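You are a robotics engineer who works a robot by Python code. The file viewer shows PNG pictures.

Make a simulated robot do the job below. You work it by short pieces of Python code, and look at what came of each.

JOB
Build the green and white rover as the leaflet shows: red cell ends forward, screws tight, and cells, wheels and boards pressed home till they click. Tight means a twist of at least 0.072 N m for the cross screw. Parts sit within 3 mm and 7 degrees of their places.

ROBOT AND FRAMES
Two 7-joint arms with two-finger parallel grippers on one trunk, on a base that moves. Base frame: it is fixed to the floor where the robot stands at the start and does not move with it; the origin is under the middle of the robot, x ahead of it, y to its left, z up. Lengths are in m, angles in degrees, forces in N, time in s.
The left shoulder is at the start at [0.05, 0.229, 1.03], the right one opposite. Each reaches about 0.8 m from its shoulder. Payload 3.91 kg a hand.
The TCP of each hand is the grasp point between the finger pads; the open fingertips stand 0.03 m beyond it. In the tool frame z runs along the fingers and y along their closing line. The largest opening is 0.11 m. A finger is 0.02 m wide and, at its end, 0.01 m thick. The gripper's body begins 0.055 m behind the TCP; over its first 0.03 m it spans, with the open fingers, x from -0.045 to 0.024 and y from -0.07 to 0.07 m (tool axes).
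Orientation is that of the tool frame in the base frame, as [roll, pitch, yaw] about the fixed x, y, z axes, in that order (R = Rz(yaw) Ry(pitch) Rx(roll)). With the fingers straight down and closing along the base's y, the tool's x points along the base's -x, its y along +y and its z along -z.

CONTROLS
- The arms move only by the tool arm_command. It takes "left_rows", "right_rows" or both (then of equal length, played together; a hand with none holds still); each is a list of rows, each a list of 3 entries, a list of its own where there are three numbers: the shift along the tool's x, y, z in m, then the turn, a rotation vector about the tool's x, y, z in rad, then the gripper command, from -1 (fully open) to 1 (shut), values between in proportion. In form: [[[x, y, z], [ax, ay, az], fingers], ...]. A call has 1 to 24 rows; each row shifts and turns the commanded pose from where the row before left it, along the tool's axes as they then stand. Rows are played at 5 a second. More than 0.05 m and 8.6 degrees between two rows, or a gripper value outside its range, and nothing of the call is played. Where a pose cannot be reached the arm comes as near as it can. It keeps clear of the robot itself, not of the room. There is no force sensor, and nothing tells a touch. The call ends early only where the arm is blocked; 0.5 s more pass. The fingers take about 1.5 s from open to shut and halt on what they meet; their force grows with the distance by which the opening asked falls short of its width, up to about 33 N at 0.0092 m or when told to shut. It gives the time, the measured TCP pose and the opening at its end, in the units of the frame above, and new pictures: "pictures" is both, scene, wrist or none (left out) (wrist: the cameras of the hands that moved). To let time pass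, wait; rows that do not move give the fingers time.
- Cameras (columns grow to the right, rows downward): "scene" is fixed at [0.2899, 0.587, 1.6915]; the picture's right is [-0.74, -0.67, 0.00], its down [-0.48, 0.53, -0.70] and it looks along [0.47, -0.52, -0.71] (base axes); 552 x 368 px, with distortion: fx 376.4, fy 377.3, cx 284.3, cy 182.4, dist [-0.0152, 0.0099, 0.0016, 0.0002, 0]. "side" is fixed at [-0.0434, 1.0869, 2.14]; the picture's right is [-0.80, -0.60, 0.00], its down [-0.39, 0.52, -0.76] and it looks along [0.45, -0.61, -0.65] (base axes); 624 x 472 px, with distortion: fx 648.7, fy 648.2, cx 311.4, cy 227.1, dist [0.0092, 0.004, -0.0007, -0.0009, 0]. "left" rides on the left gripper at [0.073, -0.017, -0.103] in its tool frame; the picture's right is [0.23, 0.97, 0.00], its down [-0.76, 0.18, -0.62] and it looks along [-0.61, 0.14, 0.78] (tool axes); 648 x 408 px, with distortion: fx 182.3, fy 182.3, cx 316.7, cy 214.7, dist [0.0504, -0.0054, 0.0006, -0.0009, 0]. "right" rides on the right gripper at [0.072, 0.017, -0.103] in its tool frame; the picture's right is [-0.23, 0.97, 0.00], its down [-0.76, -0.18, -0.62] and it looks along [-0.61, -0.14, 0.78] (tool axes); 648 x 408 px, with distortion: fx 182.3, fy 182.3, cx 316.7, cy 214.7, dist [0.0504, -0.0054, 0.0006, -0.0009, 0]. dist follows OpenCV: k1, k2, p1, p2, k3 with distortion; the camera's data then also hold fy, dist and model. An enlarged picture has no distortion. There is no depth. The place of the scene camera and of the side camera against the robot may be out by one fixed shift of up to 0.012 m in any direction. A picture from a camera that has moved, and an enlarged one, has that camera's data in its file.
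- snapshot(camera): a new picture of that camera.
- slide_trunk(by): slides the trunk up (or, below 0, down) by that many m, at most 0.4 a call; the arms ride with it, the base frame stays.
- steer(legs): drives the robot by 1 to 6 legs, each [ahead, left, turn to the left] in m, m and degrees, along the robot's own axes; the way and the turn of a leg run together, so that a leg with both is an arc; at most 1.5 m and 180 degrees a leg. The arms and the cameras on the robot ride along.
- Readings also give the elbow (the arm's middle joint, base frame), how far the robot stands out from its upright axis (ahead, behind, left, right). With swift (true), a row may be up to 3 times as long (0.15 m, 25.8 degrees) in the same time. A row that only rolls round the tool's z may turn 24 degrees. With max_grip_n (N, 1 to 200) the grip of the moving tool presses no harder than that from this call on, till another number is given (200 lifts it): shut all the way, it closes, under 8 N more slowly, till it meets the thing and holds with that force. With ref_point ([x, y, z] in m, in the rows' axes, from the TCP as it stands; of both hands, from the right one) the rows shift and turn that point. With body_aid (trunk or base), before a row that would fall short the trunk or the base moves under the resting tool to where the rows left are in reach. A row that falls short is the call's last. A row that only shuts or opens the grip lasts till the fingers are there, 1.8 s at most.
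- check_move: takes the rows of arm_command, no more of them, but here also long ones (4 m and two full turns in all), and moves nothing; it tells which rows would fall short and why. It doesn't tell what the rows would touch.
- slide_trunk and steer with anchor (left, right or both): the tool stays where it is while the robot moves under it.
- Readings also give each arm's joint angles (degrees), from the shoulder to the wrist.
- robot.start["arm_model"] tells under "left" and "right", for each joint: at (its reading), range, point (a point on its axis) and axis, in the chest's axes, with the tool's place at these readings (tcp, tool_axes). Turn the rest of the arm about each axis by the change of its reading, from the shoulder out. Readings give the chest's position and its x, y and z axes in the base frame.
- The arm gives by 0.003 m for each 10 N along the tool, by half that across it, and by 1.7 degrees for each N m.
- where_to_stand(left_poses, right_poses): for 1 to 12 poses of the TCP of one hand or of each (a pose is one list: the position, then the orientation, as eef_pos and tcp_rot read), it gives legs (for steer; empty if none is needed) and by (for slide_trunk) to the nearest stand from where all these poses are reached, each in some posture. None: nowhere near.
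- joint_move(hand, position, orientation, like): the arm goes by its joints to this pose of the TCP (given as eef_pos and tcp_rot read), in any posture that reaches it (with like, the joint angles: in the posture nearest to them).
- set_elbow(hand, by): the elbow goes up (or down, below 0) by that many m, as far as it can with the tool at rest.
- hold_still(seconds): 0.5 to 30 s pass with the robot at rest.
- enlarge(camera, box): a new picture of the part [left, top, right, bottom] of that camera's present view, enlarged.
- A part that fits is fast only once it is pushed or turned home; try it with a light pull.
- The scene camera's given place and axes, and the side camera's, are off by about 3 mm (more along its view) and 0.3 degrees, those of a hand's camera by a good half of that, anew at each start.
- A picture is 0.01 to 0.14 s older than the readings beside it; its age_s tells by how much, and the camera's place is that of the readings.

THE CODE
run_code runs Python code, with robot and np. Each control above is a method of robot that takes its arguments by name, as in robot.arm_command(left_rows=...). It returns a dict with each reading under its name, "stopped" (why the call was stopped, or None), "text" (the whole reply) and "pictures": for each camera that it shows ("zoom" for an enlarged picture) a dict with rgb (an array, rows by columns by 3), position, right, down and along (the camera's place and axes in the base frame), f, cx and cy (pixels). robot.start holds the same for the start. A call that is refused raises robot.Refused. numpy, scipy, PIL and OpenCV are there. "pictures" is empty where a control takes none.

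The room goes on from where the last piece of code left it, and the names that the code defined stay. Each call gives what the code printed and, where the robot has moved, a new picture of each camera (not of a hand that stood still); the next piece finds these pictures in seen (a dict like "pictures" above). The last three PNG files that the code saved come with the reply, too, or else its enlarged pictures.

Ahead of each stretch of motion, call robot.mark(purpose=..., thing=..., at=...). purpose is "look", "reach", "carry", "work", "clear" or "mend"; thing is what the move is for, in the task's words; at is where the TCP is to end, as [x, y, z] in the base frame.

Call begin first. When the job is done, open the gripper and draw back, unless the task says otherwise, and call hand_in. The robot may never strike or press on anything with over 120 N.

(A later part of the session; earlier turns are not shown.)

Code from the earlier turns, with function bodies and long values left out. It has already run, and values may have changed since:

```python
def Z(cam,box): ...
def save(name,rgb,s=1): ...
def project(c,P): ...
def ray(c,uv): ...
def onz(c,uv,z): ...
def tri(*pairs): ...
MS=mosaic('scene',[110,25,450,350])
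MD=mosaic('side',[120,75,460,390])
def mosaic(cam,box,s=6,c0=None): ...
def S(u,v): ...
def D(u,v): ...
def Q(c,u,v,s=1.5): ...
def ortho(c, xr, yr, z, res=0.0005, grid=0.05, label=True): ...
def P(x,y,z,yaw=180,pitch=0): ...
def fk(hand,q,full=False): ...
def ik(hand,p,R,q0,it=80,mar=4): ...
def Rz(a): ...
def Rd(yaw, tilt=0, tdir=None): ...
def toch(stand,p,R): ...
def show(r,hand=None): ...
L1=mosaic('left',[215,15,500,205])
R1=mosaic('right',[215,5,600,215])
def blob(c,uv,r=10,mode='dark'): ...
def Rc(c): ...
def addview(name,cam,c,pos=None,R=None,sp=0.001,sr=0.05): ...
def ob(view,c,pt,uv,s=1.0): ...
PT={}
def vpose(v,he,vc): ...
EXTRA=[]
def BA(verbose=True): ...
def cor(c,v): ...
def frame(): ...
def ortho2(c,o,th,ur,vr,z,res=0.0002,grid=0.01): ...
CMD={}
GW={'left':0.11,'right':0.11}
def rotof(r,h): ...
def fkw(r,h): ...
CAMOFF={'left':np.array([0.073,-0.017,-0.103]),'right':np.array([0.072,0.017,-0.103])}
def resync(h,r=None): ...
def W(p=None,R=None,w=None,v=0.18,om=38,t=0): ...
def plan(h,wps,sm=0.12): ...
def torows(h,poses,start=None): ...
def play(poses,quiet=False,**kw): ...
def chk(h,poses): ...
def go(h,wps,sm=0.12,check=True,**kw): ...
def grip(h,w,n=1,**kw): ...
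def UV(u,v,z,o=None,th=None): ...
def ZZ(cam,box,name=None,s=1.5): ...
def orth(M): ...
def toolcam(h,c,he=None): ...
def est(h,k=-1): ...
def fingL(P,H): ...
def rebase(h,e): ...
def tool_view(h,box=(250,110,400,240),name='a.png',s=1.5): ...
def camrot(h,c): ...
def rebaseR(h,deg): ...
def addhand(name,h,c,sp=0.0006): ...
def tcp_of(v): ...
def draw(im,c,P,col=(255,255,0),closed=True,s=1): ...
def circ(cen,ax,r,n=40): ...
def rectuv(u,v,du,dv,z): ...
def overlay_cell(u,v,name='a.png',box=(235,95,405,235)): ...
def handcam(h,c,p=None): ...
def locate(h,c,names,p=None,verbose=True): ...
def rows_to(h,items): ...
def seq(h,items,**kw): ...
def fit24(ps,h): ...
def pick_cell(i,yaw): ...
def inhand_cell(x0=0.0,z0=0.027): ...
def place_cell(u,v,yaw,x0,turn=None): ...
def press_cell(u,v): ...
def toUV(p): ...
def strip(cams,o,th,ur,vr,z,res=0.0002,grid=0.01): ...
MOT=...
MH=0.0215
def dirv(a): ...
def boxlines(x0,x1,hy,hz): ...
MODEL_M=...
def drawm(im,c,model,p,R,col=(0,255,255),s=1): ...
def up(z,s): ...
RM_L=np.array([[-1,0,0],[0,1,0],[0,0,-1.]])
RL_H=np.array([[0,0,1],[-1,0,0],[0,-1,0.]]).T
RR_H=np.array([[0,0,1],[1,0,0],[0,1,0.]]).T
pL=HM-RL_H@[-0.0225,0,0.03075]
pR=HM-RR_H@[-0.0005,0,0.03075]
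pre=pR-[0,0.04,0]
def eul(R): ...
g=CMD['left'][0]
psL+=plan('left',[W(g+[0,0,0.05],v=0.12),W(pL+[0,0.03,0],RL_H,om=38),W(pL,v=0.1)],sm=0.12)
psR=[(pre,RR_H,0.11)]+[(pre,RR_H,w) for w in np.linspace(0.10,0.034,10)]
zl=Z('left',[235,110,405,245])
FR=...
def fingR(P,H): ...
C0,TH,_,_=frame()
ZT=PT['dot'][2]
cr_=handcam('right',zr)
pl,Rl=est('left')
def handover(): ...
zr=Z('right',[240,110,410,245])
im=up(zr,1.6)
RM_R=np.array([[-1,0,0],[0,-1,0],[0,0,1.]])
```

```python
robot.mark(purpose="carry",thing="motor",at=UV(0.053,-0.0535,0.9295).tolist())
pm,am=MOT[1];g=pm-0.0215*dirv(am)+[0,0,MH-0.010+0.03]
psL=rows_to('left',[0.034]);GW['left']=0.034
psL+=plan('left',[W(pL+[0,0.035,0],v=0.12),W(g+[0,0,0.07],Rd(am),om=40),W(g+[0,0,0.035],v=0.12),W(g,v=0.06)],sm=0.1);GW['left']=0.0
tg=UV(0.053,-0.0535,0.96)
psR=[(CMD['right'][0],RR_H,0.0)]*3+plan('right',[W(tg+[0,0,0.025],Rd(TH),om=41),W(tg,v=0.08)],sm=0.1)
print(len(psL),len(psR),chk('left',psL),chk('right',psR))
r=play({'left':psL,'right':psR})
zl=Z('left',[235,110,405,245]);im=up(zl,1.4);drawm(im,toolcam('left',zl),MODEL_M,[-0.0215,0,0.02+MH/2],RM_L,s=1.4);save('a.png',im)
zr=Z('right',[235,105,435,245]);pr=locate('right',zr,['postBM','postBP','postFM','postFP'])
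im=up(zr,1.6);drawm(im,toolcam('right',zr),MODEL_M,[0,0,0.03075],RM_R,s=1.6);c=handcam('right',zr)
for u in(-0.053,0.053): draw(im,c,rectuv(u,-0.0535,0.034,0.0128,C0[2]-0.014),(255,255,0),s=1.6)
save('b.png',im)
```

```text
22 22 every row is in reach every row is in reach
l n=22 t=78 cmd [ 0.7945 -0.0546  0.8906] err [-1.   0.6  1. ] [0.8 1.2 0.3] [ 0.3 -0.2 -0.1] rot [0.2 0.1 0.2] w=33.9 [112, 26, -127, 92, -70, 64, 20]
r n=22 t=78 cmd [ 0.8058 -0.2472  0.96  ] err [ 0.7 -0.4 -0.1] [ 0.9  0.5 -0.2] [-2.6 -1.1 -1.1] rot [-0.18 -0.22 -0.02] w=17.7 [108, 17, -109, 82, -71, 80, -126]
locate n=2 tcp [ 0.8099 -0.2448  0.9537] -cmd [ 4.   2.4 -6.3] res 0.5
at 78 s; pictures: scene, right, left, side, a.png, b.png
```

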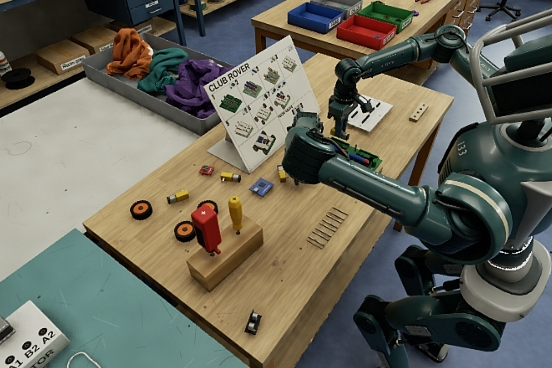

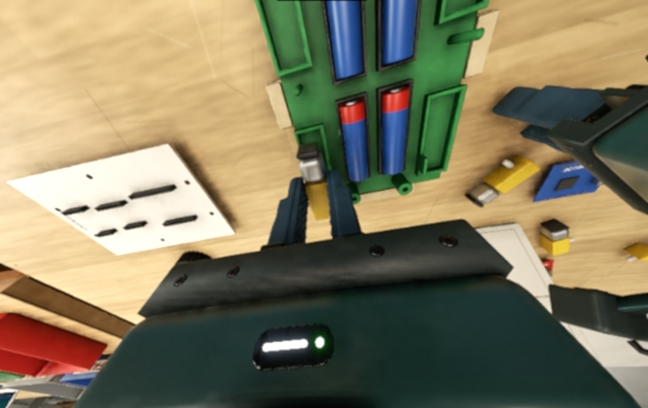

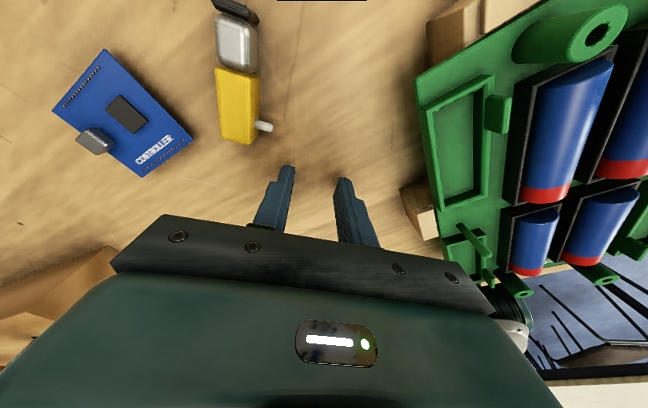

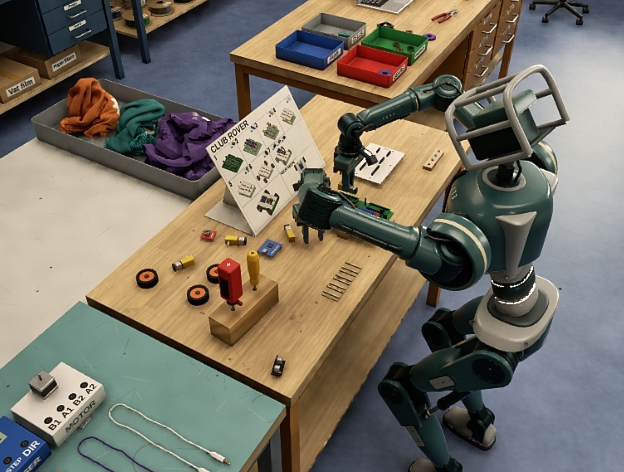

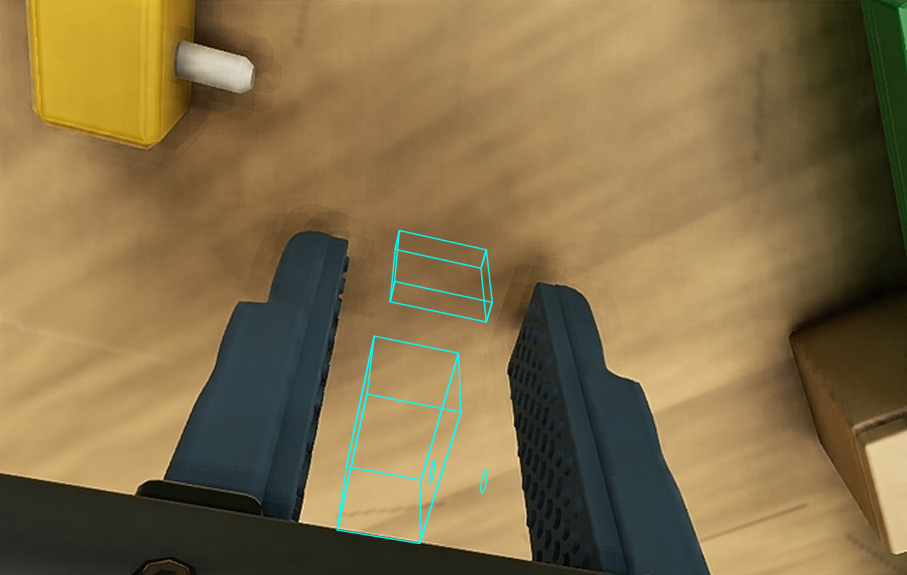

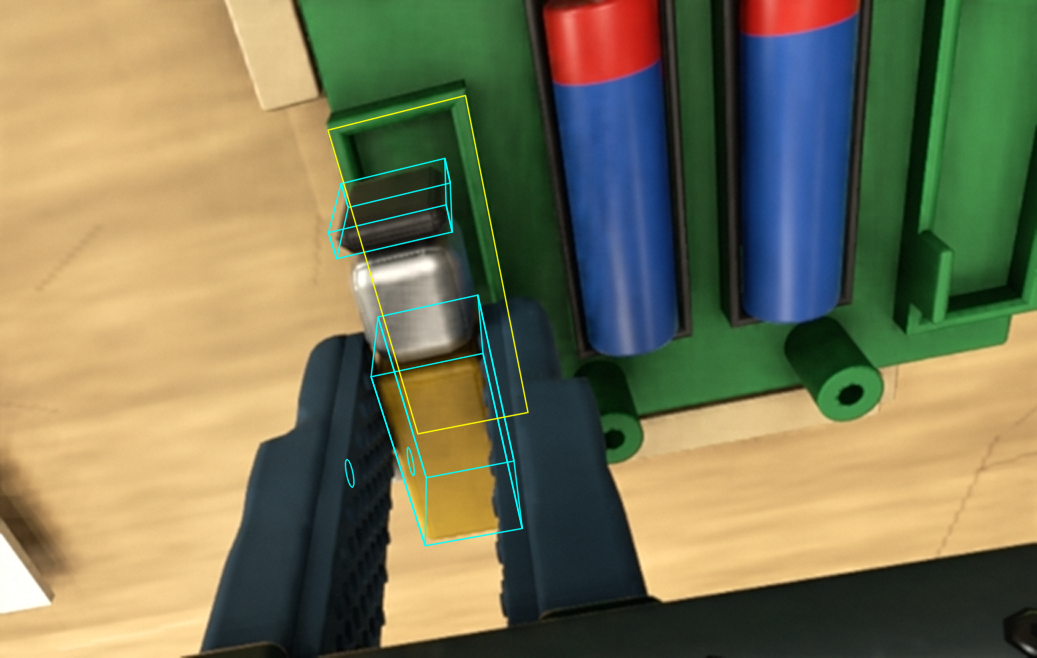

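```python
def fakecam(h,p,R):
    t=toolcam(h,robot.start['pictures'][h]);d=dict(t);d.update(position=p+R@t['position'],right=R@t['right'],down=R@t['down'],along=R@t['along']);return d
print('t73 can',onz(fakecam('right',pR,RR_H),(368,226),ZT+0.015),'t66 can',onz(fakecam('right',pre,RR_H),(364,212),ZT+0.015),'expected',MOT[1][0]-0.018*dirv(MOT[1][1]))
for p,R,w in psL: print((p+R@[0,0,0.03]).round(3),R[:,2].round(2),round(w,3))
LM2=handcam('left',mosaic('left',[40,0,300,190]))
sS=Z('scene',[240,140,332,201]);save('b.png',sS['rgb'],1.5)
save('a.png',strip([LM2],[0.86,-0.03],TH,(-0.07,0.07),(-0.06,0.12),ZT+0.021))
```

```text
t73 can [ 0.7895 -0.0569  0.864 ] t66 can [ 0.7906 -0.0524  0.864 ] expected [ 0.7917 -0.0526  0.8491]
[ 0.73  -0.189  1.072] [ 0. -1.  0.] 0.034
[ 0.73  -0.183  1.073] [ 0. -1.  0.] 0.034
[ 0.73  -0.162  1.072] [ 0.   -1.   -0.01] 0.034
[ 0.734 -0.151  1.065] [ 0.04 -1.   -0.07] 0.034
[ 0.741 -0.145  1.053] [ 0.08 -0.98 -0.18] 0.034
[ 0.747 -0.139  1.041] [ 0.12 -0.95 -0.29] 0.034
[ 0.753 -0.132  1.029] [ 0.16 -0.9  -0.4 ] 0.034
[ 0.758 -0.125  1.018] [ 0.18 -0.84 -0.51] 0.034
[ 0.763 -0.118  1.007] [ 0.19 -0.77 -0.6 ] 0.034
[ 0.768 -0.11   0.995] [ 0.2  -0.69 -0.7 ] 0.034
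[ 0.773 -0.102  0.985] [ 0.19 -0.6  -0.78] 0.034
[ 0.777 -0.094  0.974] [ 0.18 -0.5  -0.85] 0.034
[ 0.782 -0.086  0.964] [ 0.16 -0.4  -0.9 ] 0.034
[ 0.786 -0.077  0.954] [ 0.12 -0.29 -0.95] 0.034
[ 0.789 -0.068  0.945] [ 0.08 -0.18 -0.98] 0.034
[ 0.792 -0.06   0.936] [ 0.03 -0.07 -1.  ] 0.034
[ 0.794 -0.055  0.921] [ 0. -0. -1.] 0.034
[ 0.795 -0.055  0.9  ] [ 0. -0. -1.] 0.034
[ 0.795 -0.055  0.886] [ 0. -0. -1.] 0.034
[ 0.795 -0.055  0.875] [ 0. -0. -1.] 0.034
[ 0.795 -0.055  0.864] [ 0. -0. -1.] 0.034
[ 0.795 -0.055  0.861] [ 0. -0. -1.] 0.034
at 78 s; pictures: b.png, a.png
```

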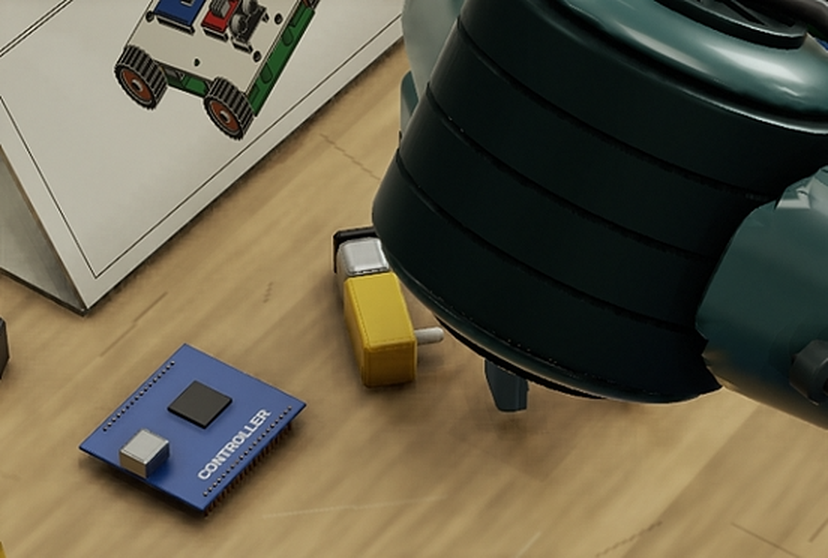

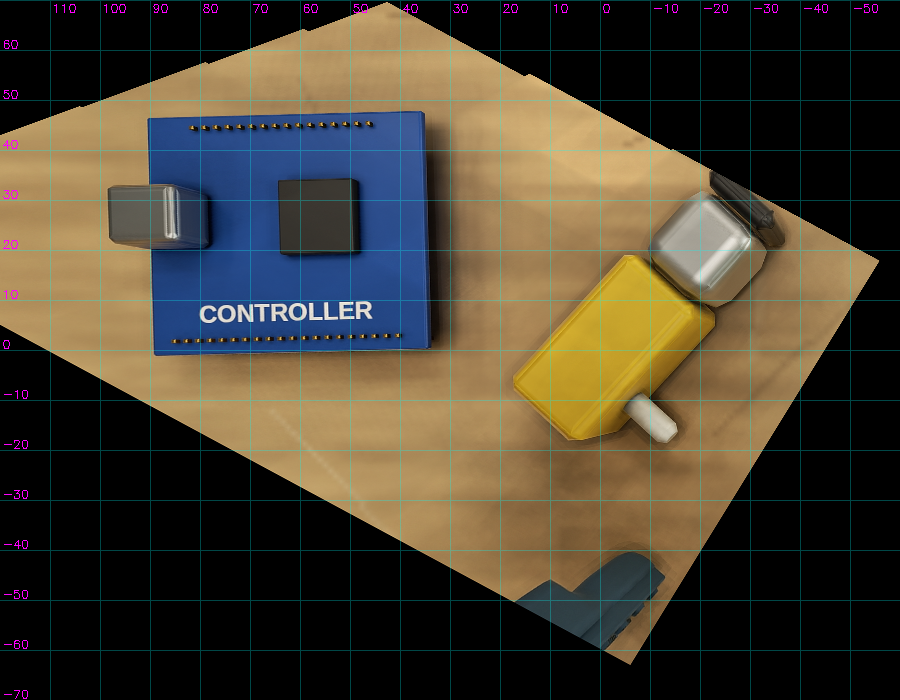

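```python
MOT[1]=(UV(0.0097,-0.0095,ZT,[0.86,-0.03],TH),144.4);print(MOT[1])
pr=locate('right',zr,['postBP'],p=CMD['right'][0]+[0.0003,0,-0.0003])
rebase('right',(pr-CMD['right'][0])*0.7)
ZF=0.888
pm,am=MOT[1];g=pm-0.0215*dirv(am)+[0,0,MH-0.010+0.03];p0=CMD['left'][0]
psL=plan('left',[W(p0+[0.005,0,0.025],v=0.1),W(g+[-0.005,0,0.028],v=0.14),W(g,v=0.06)],sm=0.08)
tg=UV(0.053,-0.0535,ZF+0.0415)
psR=plan('right',[W(tg+[0,0,0.015],v=0.04),W(tg+[0,0,-0.0015],v=0.02)],sm=0.08)
print(chk('left',psL))
r=play({'left':psL,'right':psR})
zl=Z('left',[235,110,405,245]);im=up(zl,1.3);drawm(im,toolcam('left',zl),MODEL_M,[-0.0215,0,0.02+MH/2],RM_L,s=1.3);save('a.png',im)
zr=Z('right',[235,105,435,245]);pr=locate('right',zr,['postBP'])
im=up(zr,1.6);c=handcam('right',zr,pr);drawm(im,c,MODEL_M,UV(0.053,-0.0535,ZF+MH/2),Rz(TH)@np.diag([1,-1,-1]),s=1.6)
save('b.png',im)
```

```text
(array([ 0.8707, -0.0384,  0.849 ]), 144.4)
locate n=1 tcp [ 0.806  -0.2476  0.9595] -cmd [ 0.2 -0.4 -0.5] res 0.0
every row is in reach
l n=8 t=81 cmd [ 0.8882 -0.0509  0.8905] err [-1.8 -0.6  1.3] [-0.6  0.9  1.3] [-0.1  0.7  0.5] rot [0.2 0.1 0.2] w=33.9 [103, 17, -122, 63, -65, 72, 2]
r n=8 t=81 cmd [ 0.8058 -0.2472  0.928 ] err [0.8 0.1 2.6] [0.4 0.5 1.4] [-1.5 -1.5  1. ] rot [-0.   -0.    0.08] w=17.7 [105, 17, -110, 82, -73, 77, -125]
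locate n=1 tcp [ 0.8055 -0.2477  0.9294] -cmd [-0.3 -0.5  1.4] res 0.0
at 81 s; pictures: scene, right, left, side, a.png, b.png
```

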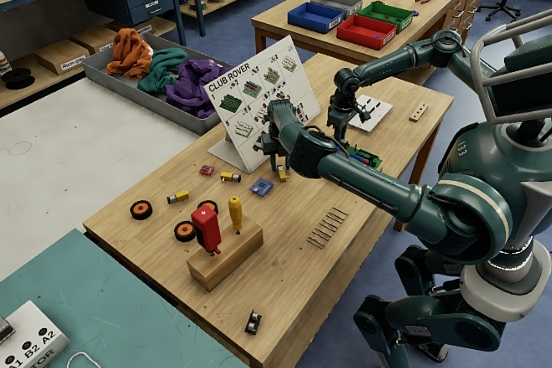

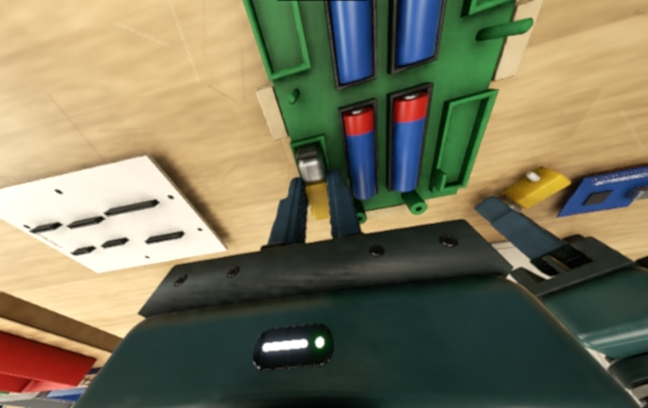

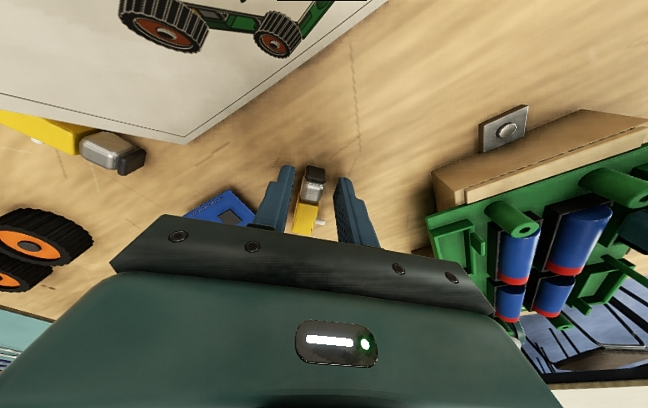

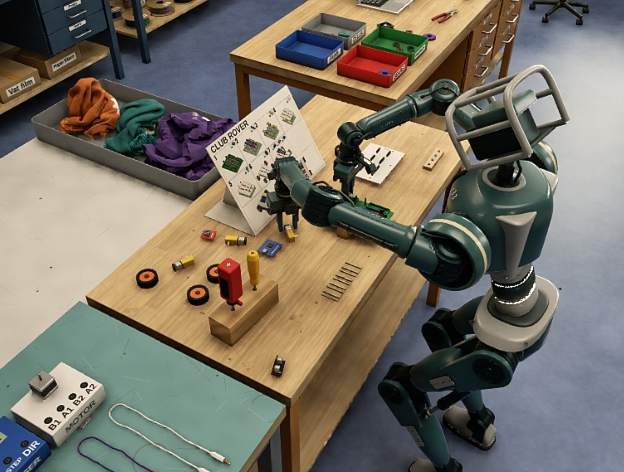

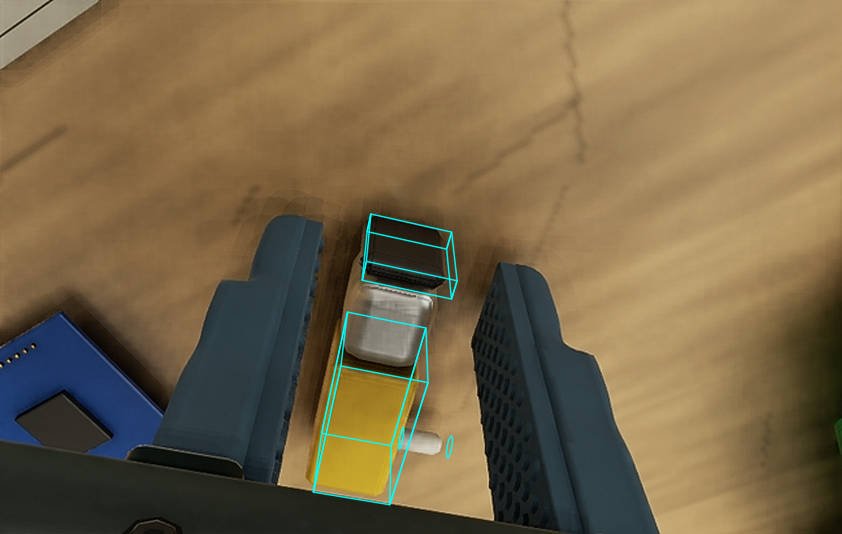

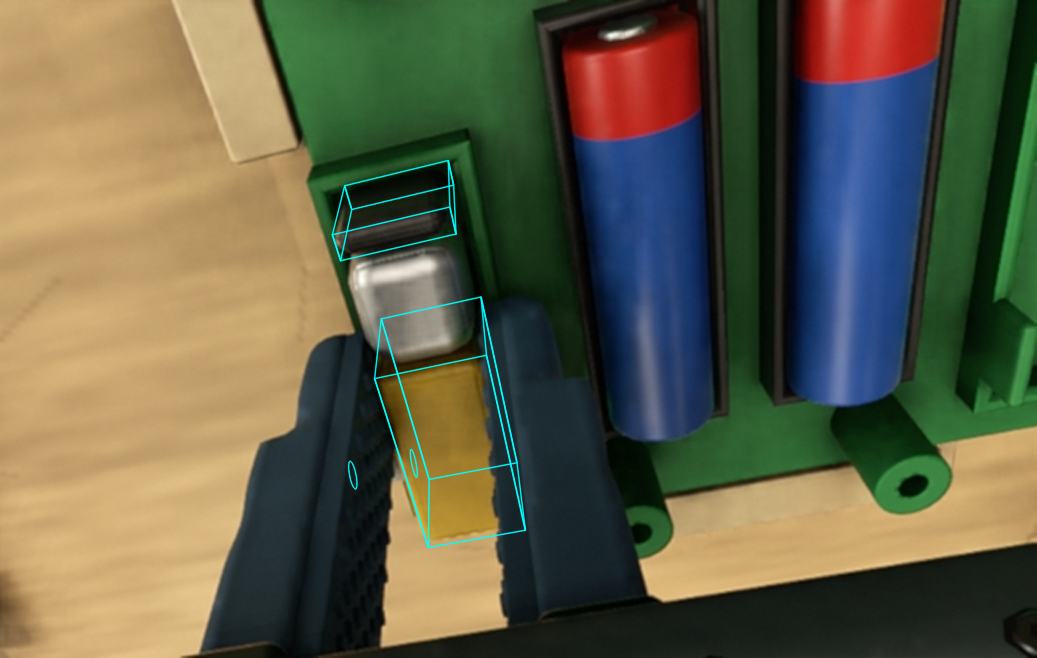

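```python
robot.mark(purpose="carry",thing="motor",at=pL.tolist())
g=CMD['left'][0];t0=CMD['right'][0]
psL=rows_to('left',[0.0]); GW['left']=0.0
psL+=plan('left',[W(g+[0,0,0.05],v=0.12),W(pL+[0,0.04,0],RL_H,om=36),W(pL,v=0.1)],sm=0.12)
psR=rows_to('right',[0.026]);GW['right']=0.026
psR+=plan('right',[W(t0+[0,0,0.045],v=0.12),W(pre,RR_H,0.034,om=41)],sm=0.1)
print(len(psL),len(psR),chk('left',psL),chk('right',psR))
r=play({'left':psL,'right':psR})
zl=Z('left',[235,110,405,245]);im=up(zl,1.2);drawm(im,toolcam('left',zl),MODEL_M,[-0.0215,0,0.02+MH/2],RM_L,s=1.2);save('a.png',im)
zr=Z('right',[240,110,410,245]);im=up(zr,1.6);drawm(im,toolcam('right',zr),MODEL_M,[0,0,0.07075],RM_R,s=1.6);save('b.png',im[:500,250:750],1.5)
```

```text
22 20 every row is in reach every row is in reach
l n=22 t=86 cmd [ 0.73   -0.1592  1.0725] err [ 0.5 -0.5  1.1] [-0.5 -0.3  0.7] [ 0.  -0.3  0.4] rot [ 0.09 -0.05  0.3 ] w=17.1 [71, 52, -72, 111, -20, 34, -78]
r n=22 t=86 cmd [ 0.73   -0.2608  1.0505] err [-0.4  1.3  0.1] [-0.4  0.6 -1.5] [-2.2 -1.2 -1. ] rot [-0.07 -0.19 -0.1 ] w=33.1 [78, 58, -86, 110, -3, 38, -96]
at 86 s; pictures: scene, right, left, side, a.png, b.png
```

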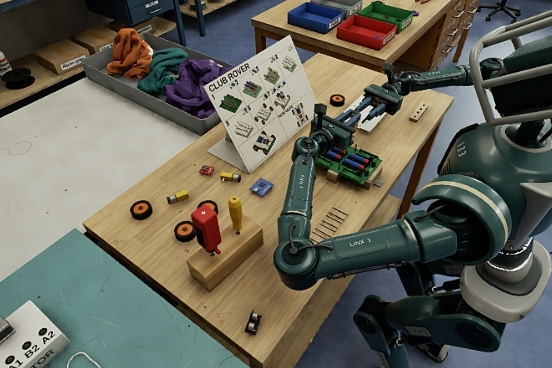

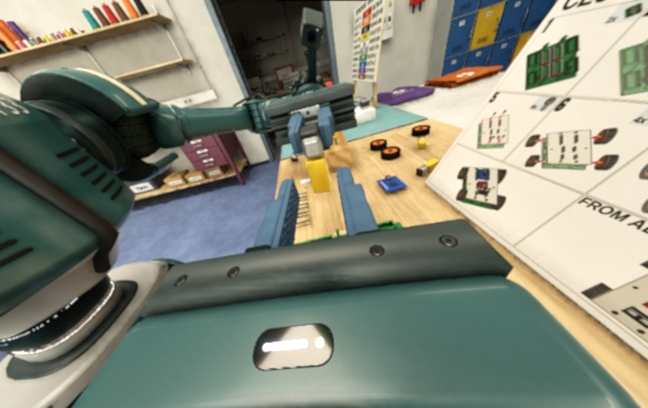

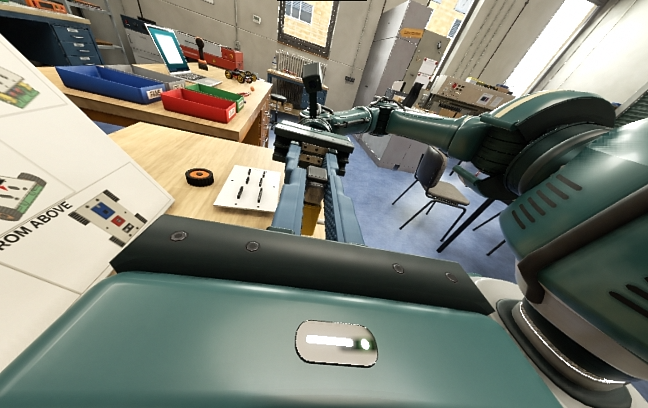

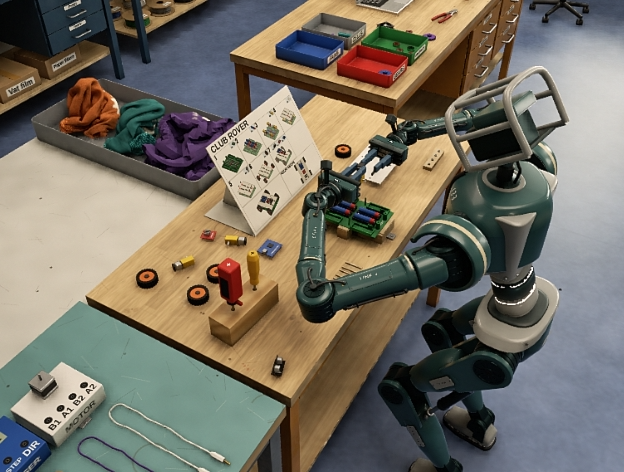

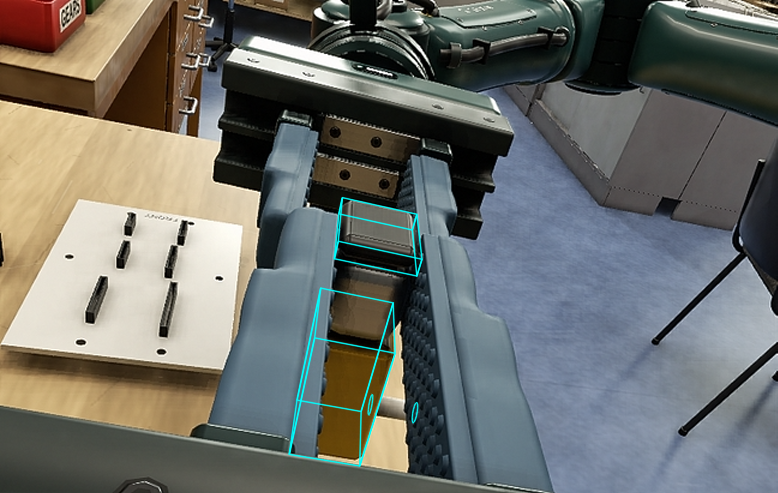

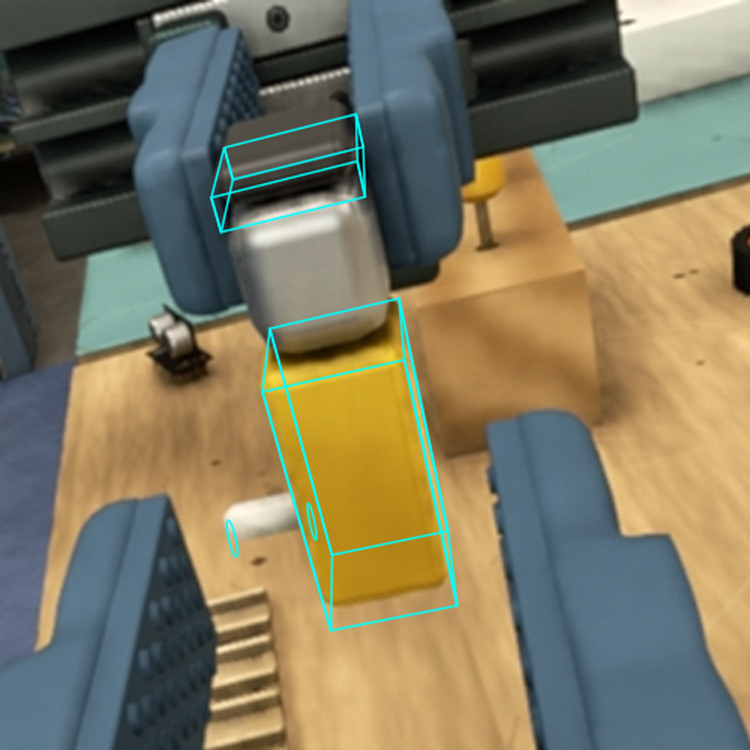

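```python
robot.mark(purpose="reach",thing="motor",at=pR.tolist())
r=seq('right',[[W(pR+[-0.0003,-0.0005,0.0017],v=0.06)],0.0])
zr=Z('right',[240,110,410,245]);im=up(zr,1.6)
drawm(im,toolcam('right',zr),MODEL_M,[0,0,0.03075],RM_R,s=1.6);save('b.png',im[50:600,250:750],1.3)
# reach planning for the far motors
def tryst(st_,hand,poses,q0):
    out=[];q=q0
    for p,R in poses:
        q,e,a=ik(hand,*toch(st_,p,R),q,it=60);el=Rz(st_[2])@fk(hand,q,True)[2][3]+[st_[0],st_[1],st_[3]]
        out.append((q.round().astype(int).tolist(),round(e*1e3,1),round(a,1),el.round(2).tolist()))
    return out
g3=MOT[2][0]+[0,0,0.0415];g4=MOT[3][0]+[0,0,0.0415]
for st_ in[(0.36,-0.12,-25,1.11),(0.38,-0.10,-15,1.11),(0.36,-0.08,-25,1.15),(0.40,-0.05,0,1.13)]:
    print(st_)
    for o in tryst(st_,'left',[(g3,Rd(30)),(UV(0.053,0.0535,0.93),Rd(TH)),(g4+[0,0,0.0],Rd(68)),(UV(-0.053,-0.0535,0.93),Rd(TH))],[105,20,-110,80,-70,80,-80]): print('  ',o)
```

```text
r n=6 t=88 cmd [ 0.7297 -0.2212  1.0522] err [-0.2  0.7 -0.7] [-1.1  0.7 -0.1] [-1.4 -1.6 -1. ] rot [ 0.3  -0.03 -0.1 ] w=18.0 [78, 52, -86, 111, -4, 32, -96]
(0.36, -0.12, -25, 1.11)
   ([90, 68, -95, 85, -90, 85, -108], np.float64(0.0), np.float64(0.0), [0.74, 0.27, 1.11])
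   ([99, 46, -98, 116, -85, 86, -79], np.float64(0.0), np.float64(0.0), [0.8, 0.16, 1.14])
   ([86, 70, -91, 55, -89, 86, -102], np.float64(0.0), np.float64(0.0), [0.73, 0.27, 1.1])
   ([101, 20, -99, 110, -82, 81, -59], np.float64(0.0), np.float64(0.0), [0.8, 0.02, 1.16])
(0.38, -0.1, -15, 1.11)
   ([91, 51, -98, 81, -88, 84, -106], np.float64(0.0), np.float64(0.0), [0.75, 0.28, 1.11])
   ([100, 28, -100, 107, -83, 82, -81], np.float64(0.0), np.float64(0.0), [0.79, 0.16, 1.16])
   ([89, 55, -94, 54, -87, 85, -98], np.float64(0.0), np.float64(0.0), [0.74, 0.29, 1.1])
   ([101, 3, -99, 100, -80, 80, -64], np.float64(0.0), np.float64(0.0), [0.78, 0.03, 1.17])
(0.36, -0.08, -25, 1.15)
   ([84, 63, -95, 84, -91, 80, -104], np.float64(0.0), np.float64(0.0), [0.76, 0.28, 1.13])
   ([93, 38, -99, 110, -90, 82, -77], np.float64(0.0), np.float64(0.0), [0.81, 0.16, 1.16])
   ([80, 68, -90, 59, -89, 81, -96], np.float64(0.0), np.float64(0.0), [0.74, 0.3, 1.13])
   ([94, 13, -100, 102, -88, 80, -60], np.float64(0.0), np.float64(0.0), [0.8, 0.02, 1.17])
(0.4, -0.05, 0, 1.13)
   ([89, 21, -99, 64, -87, 82, -107], np.float64(0.0), np.float64(0.0), [0.75, 0.27, 1.12])
   ([97, -1, -99, 87, -82, 81, -87], np.float64(0.0), np.float64(0.0), [0.76, 0.15, 1.16])
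   ([87, 26, -95, 39, -87, 84, -98], np.float64(0.0), np.float64(0.0), [0.74, 0.29, 1.11])
   ([94, -19, -95, 77, -85, 85, -75], np.float64(32.9), np.float64(3.8), [0.74, 0.06, 1.15])
at 88 s; pictures: scene, right, left, side, b.png
```

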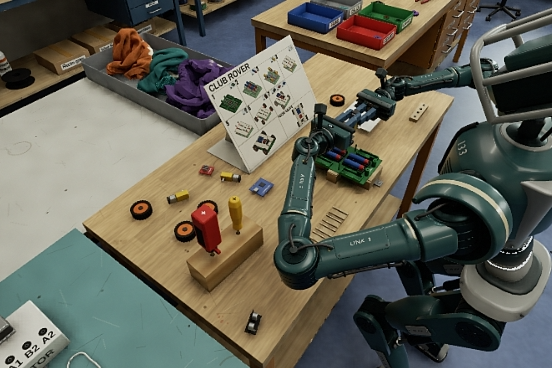

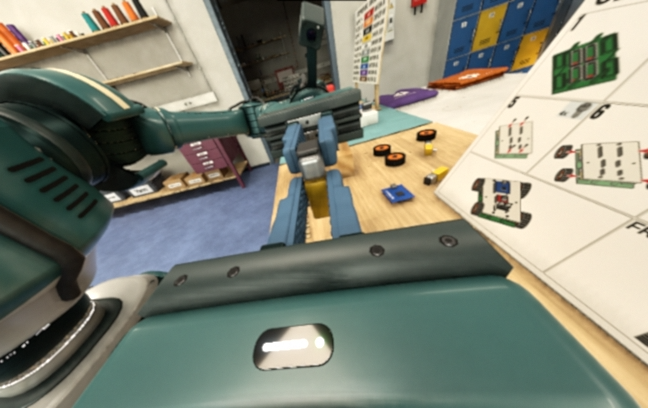

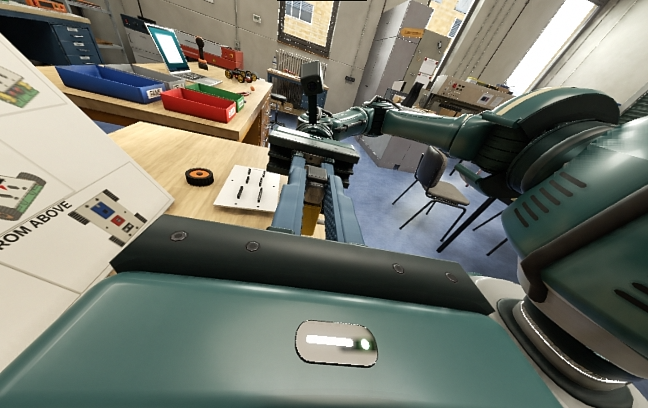

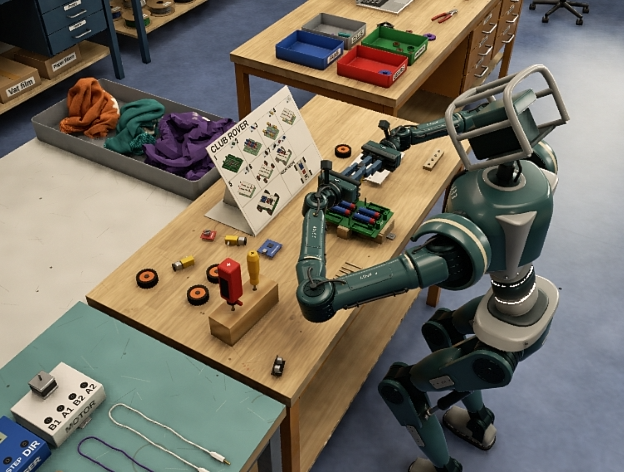

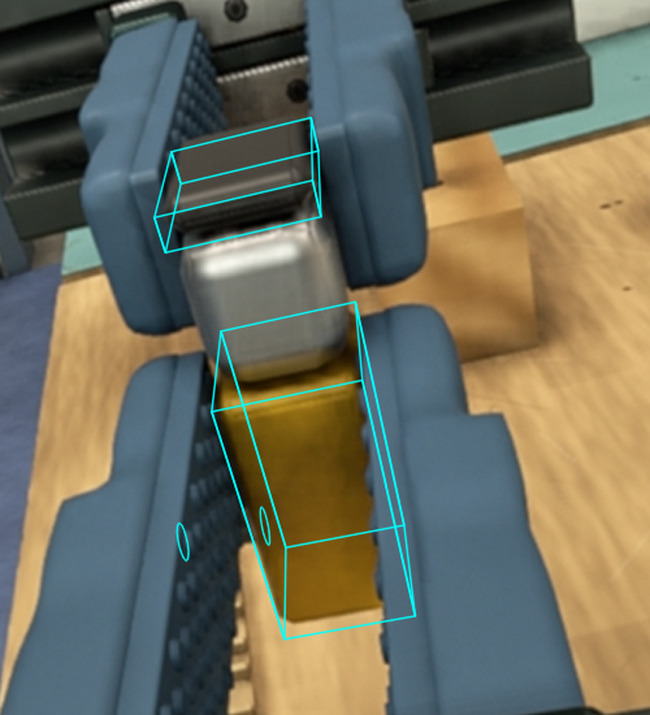

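```python
def ony(c,uv,y):
    o,d=ray(c,uv); return o+d*(y-o[1])/d[1]
cdd=cor(dict(seen['side']),'D');css=cor(dict(seen['scene']),'S')
zz=Z('side',[370,270,570,472]);save('a.png',zz['rgb'],1.6)
zq=Z('right',[0,160,220,400]);save('b.png',zq['rgb'],1.3)
for n,uv in[('hip',(497,372)),('knee',(392,392)),('pelvis front',(474,325))]:
    print(n,[ (ony(cdd,uv,y)-[0.303,-0.195,0]).round(3) for y in(-0.195+0.10,-0.195+0.15,-0.195+0.2)])
cc=handcam('right',seen['right'])
for uv in[(160,263),(165,275),(105,235),(100,265)]: print(uv,[(ony(cc,uv,y)-[0.303,-0.195,0]).round(3) for y in(-0.24,-0.195,-0.15,-0.1)])
```

```text
hip [array([-0.107,  0.1  ,  0.66 ]), array([-0.117,  0.15 ,  0.722]), array([-0.127,  0.2  ,  0.784])]
knee [array([0.196, 0.1  , 0.309]), array([0.173, 0.15 , 0.386]), array([0.151, 0.2  , 0.463])]
pelvis front [array([-0.015,  0.1  ,  0.793]), array([-0.028,  0.15 ,  0.85 ]), array([-0.042,  0.2  ,  0.906])]
(160, 263) [array([ 0.308, -0.045,  1.041]), array([0.236, 0.   , 0.997]), array([0.164, 0.045, 0.953]), array([0.085, 0.095, 0.904])]
(165, 275) [array([ 0.301, -0.045,  1.027]), array([0.225, 0.   , 0.976]), array([0.15 , 0.045, 0.925]), array([0.066, 0.095, 0.868])]
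(105, 235) [array([ 0.297, -0.045,  1.072]), array([0.22 , 0.   , 1.045]), array([0.143, 0.045, 1.018]), array([0.057, 0.095, 0.988])]
(100, 265) [array([ 0.268, -0.045,  1.049]), array([0.176, 0.   , 1.009]), array([0.083, 0.045, 0.97 ]), array([-0.02 ,  0.095,  0.926])]
at 88 s; pictures: a.png, b.png
```

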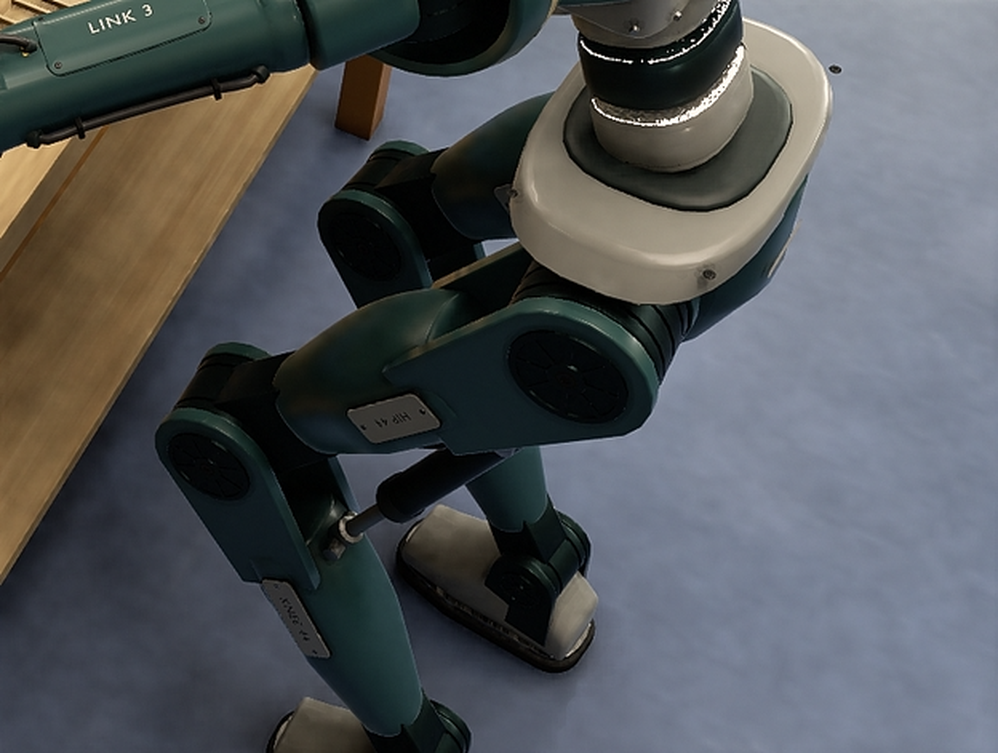

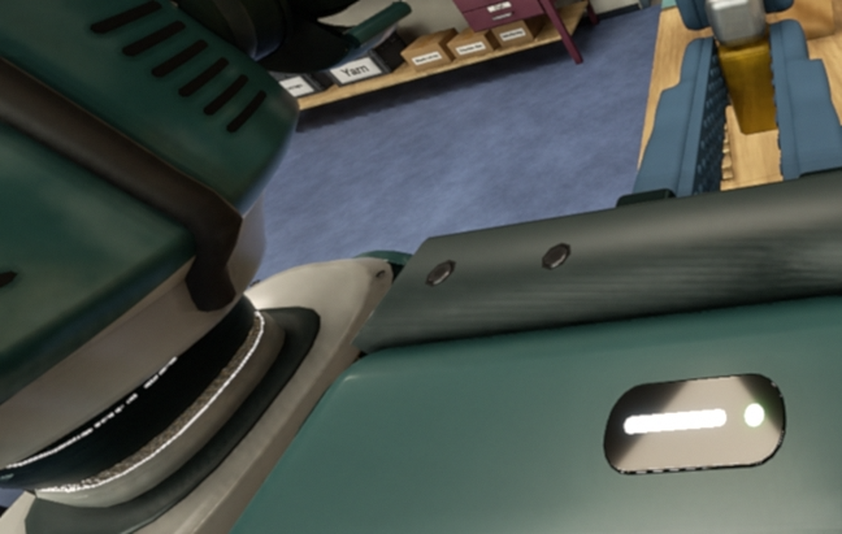

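```python
cS=cor(MS,'S');cD=cor(MD,'D');cL1=cor(L1,'L1');cR1=cor(R1,'R1')
za=handcam('right',Z('right',[400,0,600,210]));save('a.png',za['rgb'],1.5)
BL=onz(cS,S(806,858)[1],ZT+0.002);BR=onz(cS,S(1216,508)[1],ZT+0.002);print(BL,BR,onz(cR1,(1664,913),ZT+0.002),onz(cR1,(839,1138),ZT+0.002))
print('foot corner',onz(cS,S(556,729)[1],ZT+0.002))
# top corners: the plane through the bottom edge, with the side edges square to it
e=(BR-BL)/np.linalg.norm(BR-BL)
for c,uv,B in[(cS,S(538,355)[1],BL),(cS,S(1037,56)[1],BR),(cD,D(502,430)[1],BL)]:
    o,d=ray(c,uv);t=((B-o)@e)/(d@e);P=o+t*d;print(P,np.linalg.norm(P-B),np.degrees(np.arcsin((P-B)[2]/np.linalg.norm(P-B))))
```

```text
[0.9523 0.0236 0.851 ] [ 0.9883 -0.389   0.851 ] [0.951  0.0306 0.851 ] [ 0.9904 -0.3905  0.851 ]
foot corner [1.1395 0.0453 0.851 ]
[1.1042 0.0369 1.11  ] 0.3005915111829798 59.518283670108296
[ 1.1373 -0.376   1.1145] 0.30302472083856985 60.416691661422966
[1.1038 0.0369 1.1096] 0.30007526604139806 59.538294587055354
at 88 s; pictures: a.png
```

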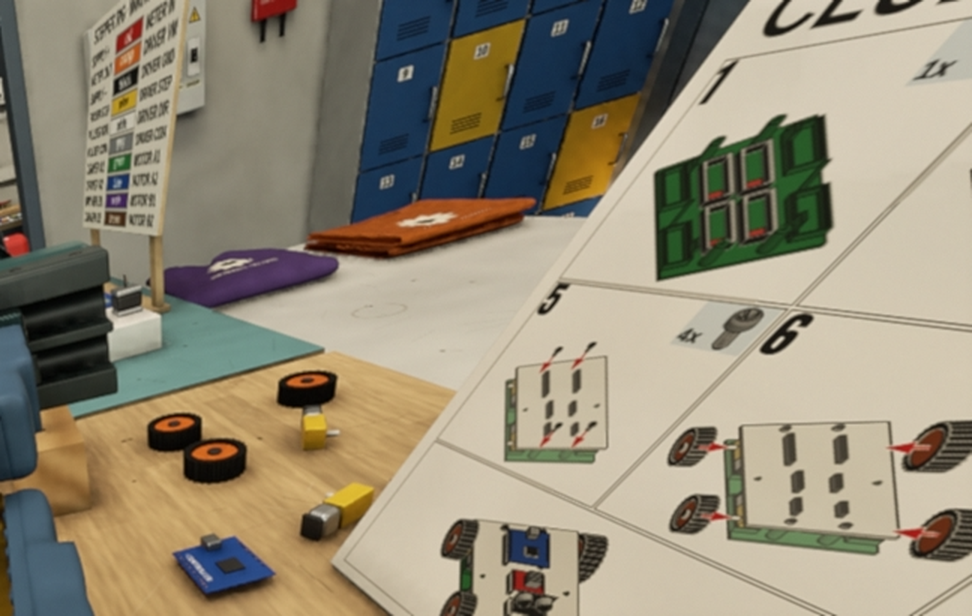

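```python
def boxpts(lo,hi,d=0.006):
    g=[np.linspace(a,b,max(2,int(np.ceil((b-a)/d))+1)) for a,b in zip(lo,hi)]
    P=np.stack(np.meshgrid(*g,indexing='ij'),-1).reshape(-1,3);m=((P==np.array(lo))|(P==np.array(hi))).any(1);return P[m]
def handpts(h,w,fingers=True):
    P=[boxpts([-0.045,-0.07,-0.085],[0.024,0.07,-0.055]),boxpts([-0.047,-0.062,-0.135],[0.032,0.062,-0.085],0.01),boxpts([-0.05,-0.05,-0.24],[0.05,0.05,-0.135],0.015)]
    c=CAMOFF[h]+[0.008,0,-0.01];P.append(boxpts(c-0.024,c+0.024,0.008))
    if fingers:
        for s in(1,-1):
            P.append(boxpts([-0.01,w/2,0.012],[0.01,w/2+0.01,0.03],0.004)*[1,s,1]);P.append(boxpts([-0.012,w/2,-0.055],[0.012,w/2+0.02,0.012])*[1,s,1])
    return np.concatenate(P)
def sdbox(P,c,R,hs):
    q=np.abs((P-c)@R)-hs;return np.linalg.norm(np.maximum(q,0),axis=1)+np.minimum(q.max(1),0)
BL=np.array([0.952,0.027,0.851]);BR=np.array([0.989,-0.390,0.851]);e=(BR-BL)/np.linalg.norm(BR-BL);nh=np.array([-e[1],e[0],0]);s_=nh*0.5+[0,0,0.866]
ENV={'leaflet':((BL+BR)/2+s_*0.15,np.array([e,s_,np.cross(e,s_)]).T,np.array([0.21,0.15,0.003])),
'red':(np.array([0.766,0.326,1.01]),np.eye(3),np.array([0.024,0.024,0.07])),'yellow':(np.array([0.766,0.241,0.985]),np.eye(3),np.array([0.015,0.015,0.065])),
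'block':(np.array([0.766,0.283,0.884]),np.eye(3),np.array([0.036,0.096,0.035])),'table':(np.array([0.88,-0.18,ZT-0.05]),Rz(6),np.array([0.31,0.65,0.05])),
'rover':(np.array([C0[0],C0[1],0.88]),Rz(TH),np.array([0.10,0.066,0.036]))}
def clear(h,p,R,w,skip=(),fingers=True):
    P=p+handpts(h,w,fingers)@R.T;return {k:round(float(sdbox(P,*v).min())*1e3) for k,v in ENV.items() if k not in skip}
def segd(a,b,r): 
    P=a+np.linspace(0,1,30)[:,None]*(b-a);return {k:round(float(sdbox(P,*ENV[k]).min()-r)*1e3) for k in('red','yellow','leaflet','table')}
pm,am=MOT[2]
for t in(0,10,20,25,30):
    R=Rd(am,t);tip=pm+[0,0,0.0095+0.01*np.sin(np.radians(t))];print(t,clear('left',tip-R[:,2]*0.03,R,0.032))
for st_ in[(0.44,-0.10,-5,1.21),(0.45,-0.13,-8,1.21),(0.43,-0.10,-12,1.21)]:
    print(st_);R=Rd(30,20)
    for o in tryst(st_,'left',[(g3,R),(UV(0.053,0.0535,0.93),Rd(TH,20)),(g4,Rd(68)),(UV(-0.053,-0.0535,0.93),Rd(TH)),(UV(-0.053,-0.0535,0.93),Rd(TH+180)),([1.06,0.11,0.89],Rd(30))],[105,20,-115,80,-70,80,-80]): print('  ',o)
```

```text
0 {'leaflet': -3, 'red': 216, 'yellow': 170, 'block': 135, 'table': 10, 'rover': 148}
10 {'leaflet': -3, 'red': 215, 'yellow': 162, 'block': 126, 'table': 10, 'rover': 126}
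20 {'leaflet': -3, 'red': 214, 'yellow': 157, 'block': 120, 'table': 10, 'rover': 109}
25 {'leaflet': -2, 'red': 214, 'yellow': 156, 'block': 117, 'table': 10, 'rover': 100}
30 {'leaflet': 3, 'red': 214, 'yellow': 154, 'block': 114, 'table': 10, 'rover': 91}
(0.44, -0.1, -5, 1.21)
   ([82, 41, -104, 95, -119, 73, -82], np.float64(0.0), np.float64(0.0), [0.77, 0.29, 1.17])
   ([92, 8, -111, 114, -115, 81, -57], np.float64(0.0), np.float64(0.0), [0.82, 0.12, 1.21])
   ([78, 46, -94, 59, -91, 75, -94], np.float64(0.0), np.float64(0.0), [0.75, 0.31, 1.16])
   ([84, -11, -102, 96, -97, 80, -60], np.float64(0.0), np.float64(0.0), [0.8, 0.02, 1.18])
   ([83, -11, -101, 96, -98, 81, 120], np.float64(0.0), np.float64(0.0), [0.8, 0.02, 1.17])
   ([79, 29, -95, 52, -91, 76, -121], np.float64(0.0), np.float64(0.0), [0.8, 0.23, 1.15])
(0.45, -0.13, -8, 1.21)
   ([80, 51, -102, 102, -122, 73, -82], np.float64(0.0), np.float64(0.0), [0.77, 0.29, 1.17])
   ([91, 16, -112, 123, -118, 83, -53], np.float64(0.0), np.float64(0.0), [0.84, 0.11, 1.21])
   ([76, 55, -93, 64, -91, 74, -96], np.float64(0.0), np.float64(0.0), [0.75, 0.31, 1.16])
   ([85, -4, -103, 106, -98, 79, -54], np.float64(0.0), np.float64(0.0), [0.83, 0.01, 1.18])
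   ([83, -4, -102, 106, -100, 81, 126], np.float64(0.0), np.float64(0.0), [0.83, 0.01, 1.17])
   ([79, 40, -96, 62, -91, 75, -120], np.float64(0.0), np.float64(0.0), [0.8, 0.24, 1.16])
(0.43, -0.1, -12, 1.21)
   ([80, 51, -102, 100, -121, 74, -80], np.float64(0.0), np.float64(0.0), [0.78, 0.29, 1.17])
   ([91, 16, -112, 119, -116, 82, -53], np.float64(0.0), np.float64(0.0), [0.84, 0.11, 1.21])
   ([76, 57, -92, 64, -91, 74, -92], np.float64(0.0), np.float64(0.0), [0.75, 0.32, 1.16])
   ([85, -4, -103, 101, -97, 79, -56], np.float64(0.0), np.float64(0.0), [0.82, 0.01, 1.18])
   ([93, -6, -109, 101, -90, 70, -168], np.float64(0.3), np.float64(67.6), [0.82, 0.0, 1.22])
   ([79, 41, -95, 60, -91, 75, -118], np.float64(0.0), np.float64(0.0), [0.8, 0.25, 1.16])
at 88 s; pictures: none, as the robot has not moved
```

```python
for yaw in(30,210):
  for t in(15,20,25):
    for mx in(-0.004,-0.012):
        R=Rd(yaw,t,30);tip=pm+mx*dirv(am)+[0,0,0.0095+0.01*np.sin(np.radians(t))];print(yaw,t,mx,clear('left',tip-R[:,2]*0.03,R,0.032)['leaflet'])
print(clear('left',g4,Rd(248.4),0.032))
```

```text
30 15 -0.004 -3
30 15 -0.012 -3
30 20 -0.004 -3
30 20 -0.012 -2
30 25 -0.004 -1
30 25 -0.012 5
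210 15 -0.004 -3
210 15 -0.012 3
210 20 -0.004 3
210 20 -0.012 5
210 25 -0.004 6
210 25 -0.012 5
{'leaflet': 140, 'red': 177, 'yellow': 169, 'block': 151, 'table': 12, 'rover': 368}
at 88 s; pictures: none, as the robot has not moved
```

```python
tc=toolcam('left',robot.start['pictures']['left'])
def onx(c,uv,x):
    o,d=ray(c,uv); return o+d*(x-o[0])/d[0]
for uv in[(163,214),(457,262),(110,264),(493,314),(100,285),(490,322),(0,375),(570,408)]: print(uv,onx(tc,uv,0.024)*1e3,onz(tc,uv,-0.055)*1e3)
```

```text
(163, 214) [ 24.     -54.2226 -56.2657] [ 22.7328 -55.2665 -55.    ]
(457, 262) [ 24.      53.4184 -56.0067] [ 22.9977  54.8959 -55.    ]
(110, 264) [ 24.     -53.8448 -74.9714] [ -9.3117 -81.0182 -55.    ]
(493, 314) [ 24.      52.0226 -75.6648] [-11.341 103.066 -55.   ]
(100, 285) [ 24.     -51.7774 -79.969 ] [-26.6633 -90.869  -55.    ]
(490, 322) [ 24.      48.6329 -78.3105] [-20.1283 109.1746 -55.    ]
(0, 375) [ 24.     -52.5382 -94.248 ] [-184.7495 -216.9986  -55.    ]
(570, 408) [ 24.      53.9316 -95.0341] [-209.7976  401.1356  -55.    ]
at 88 s; pictures: none, as the robot has not moved
```

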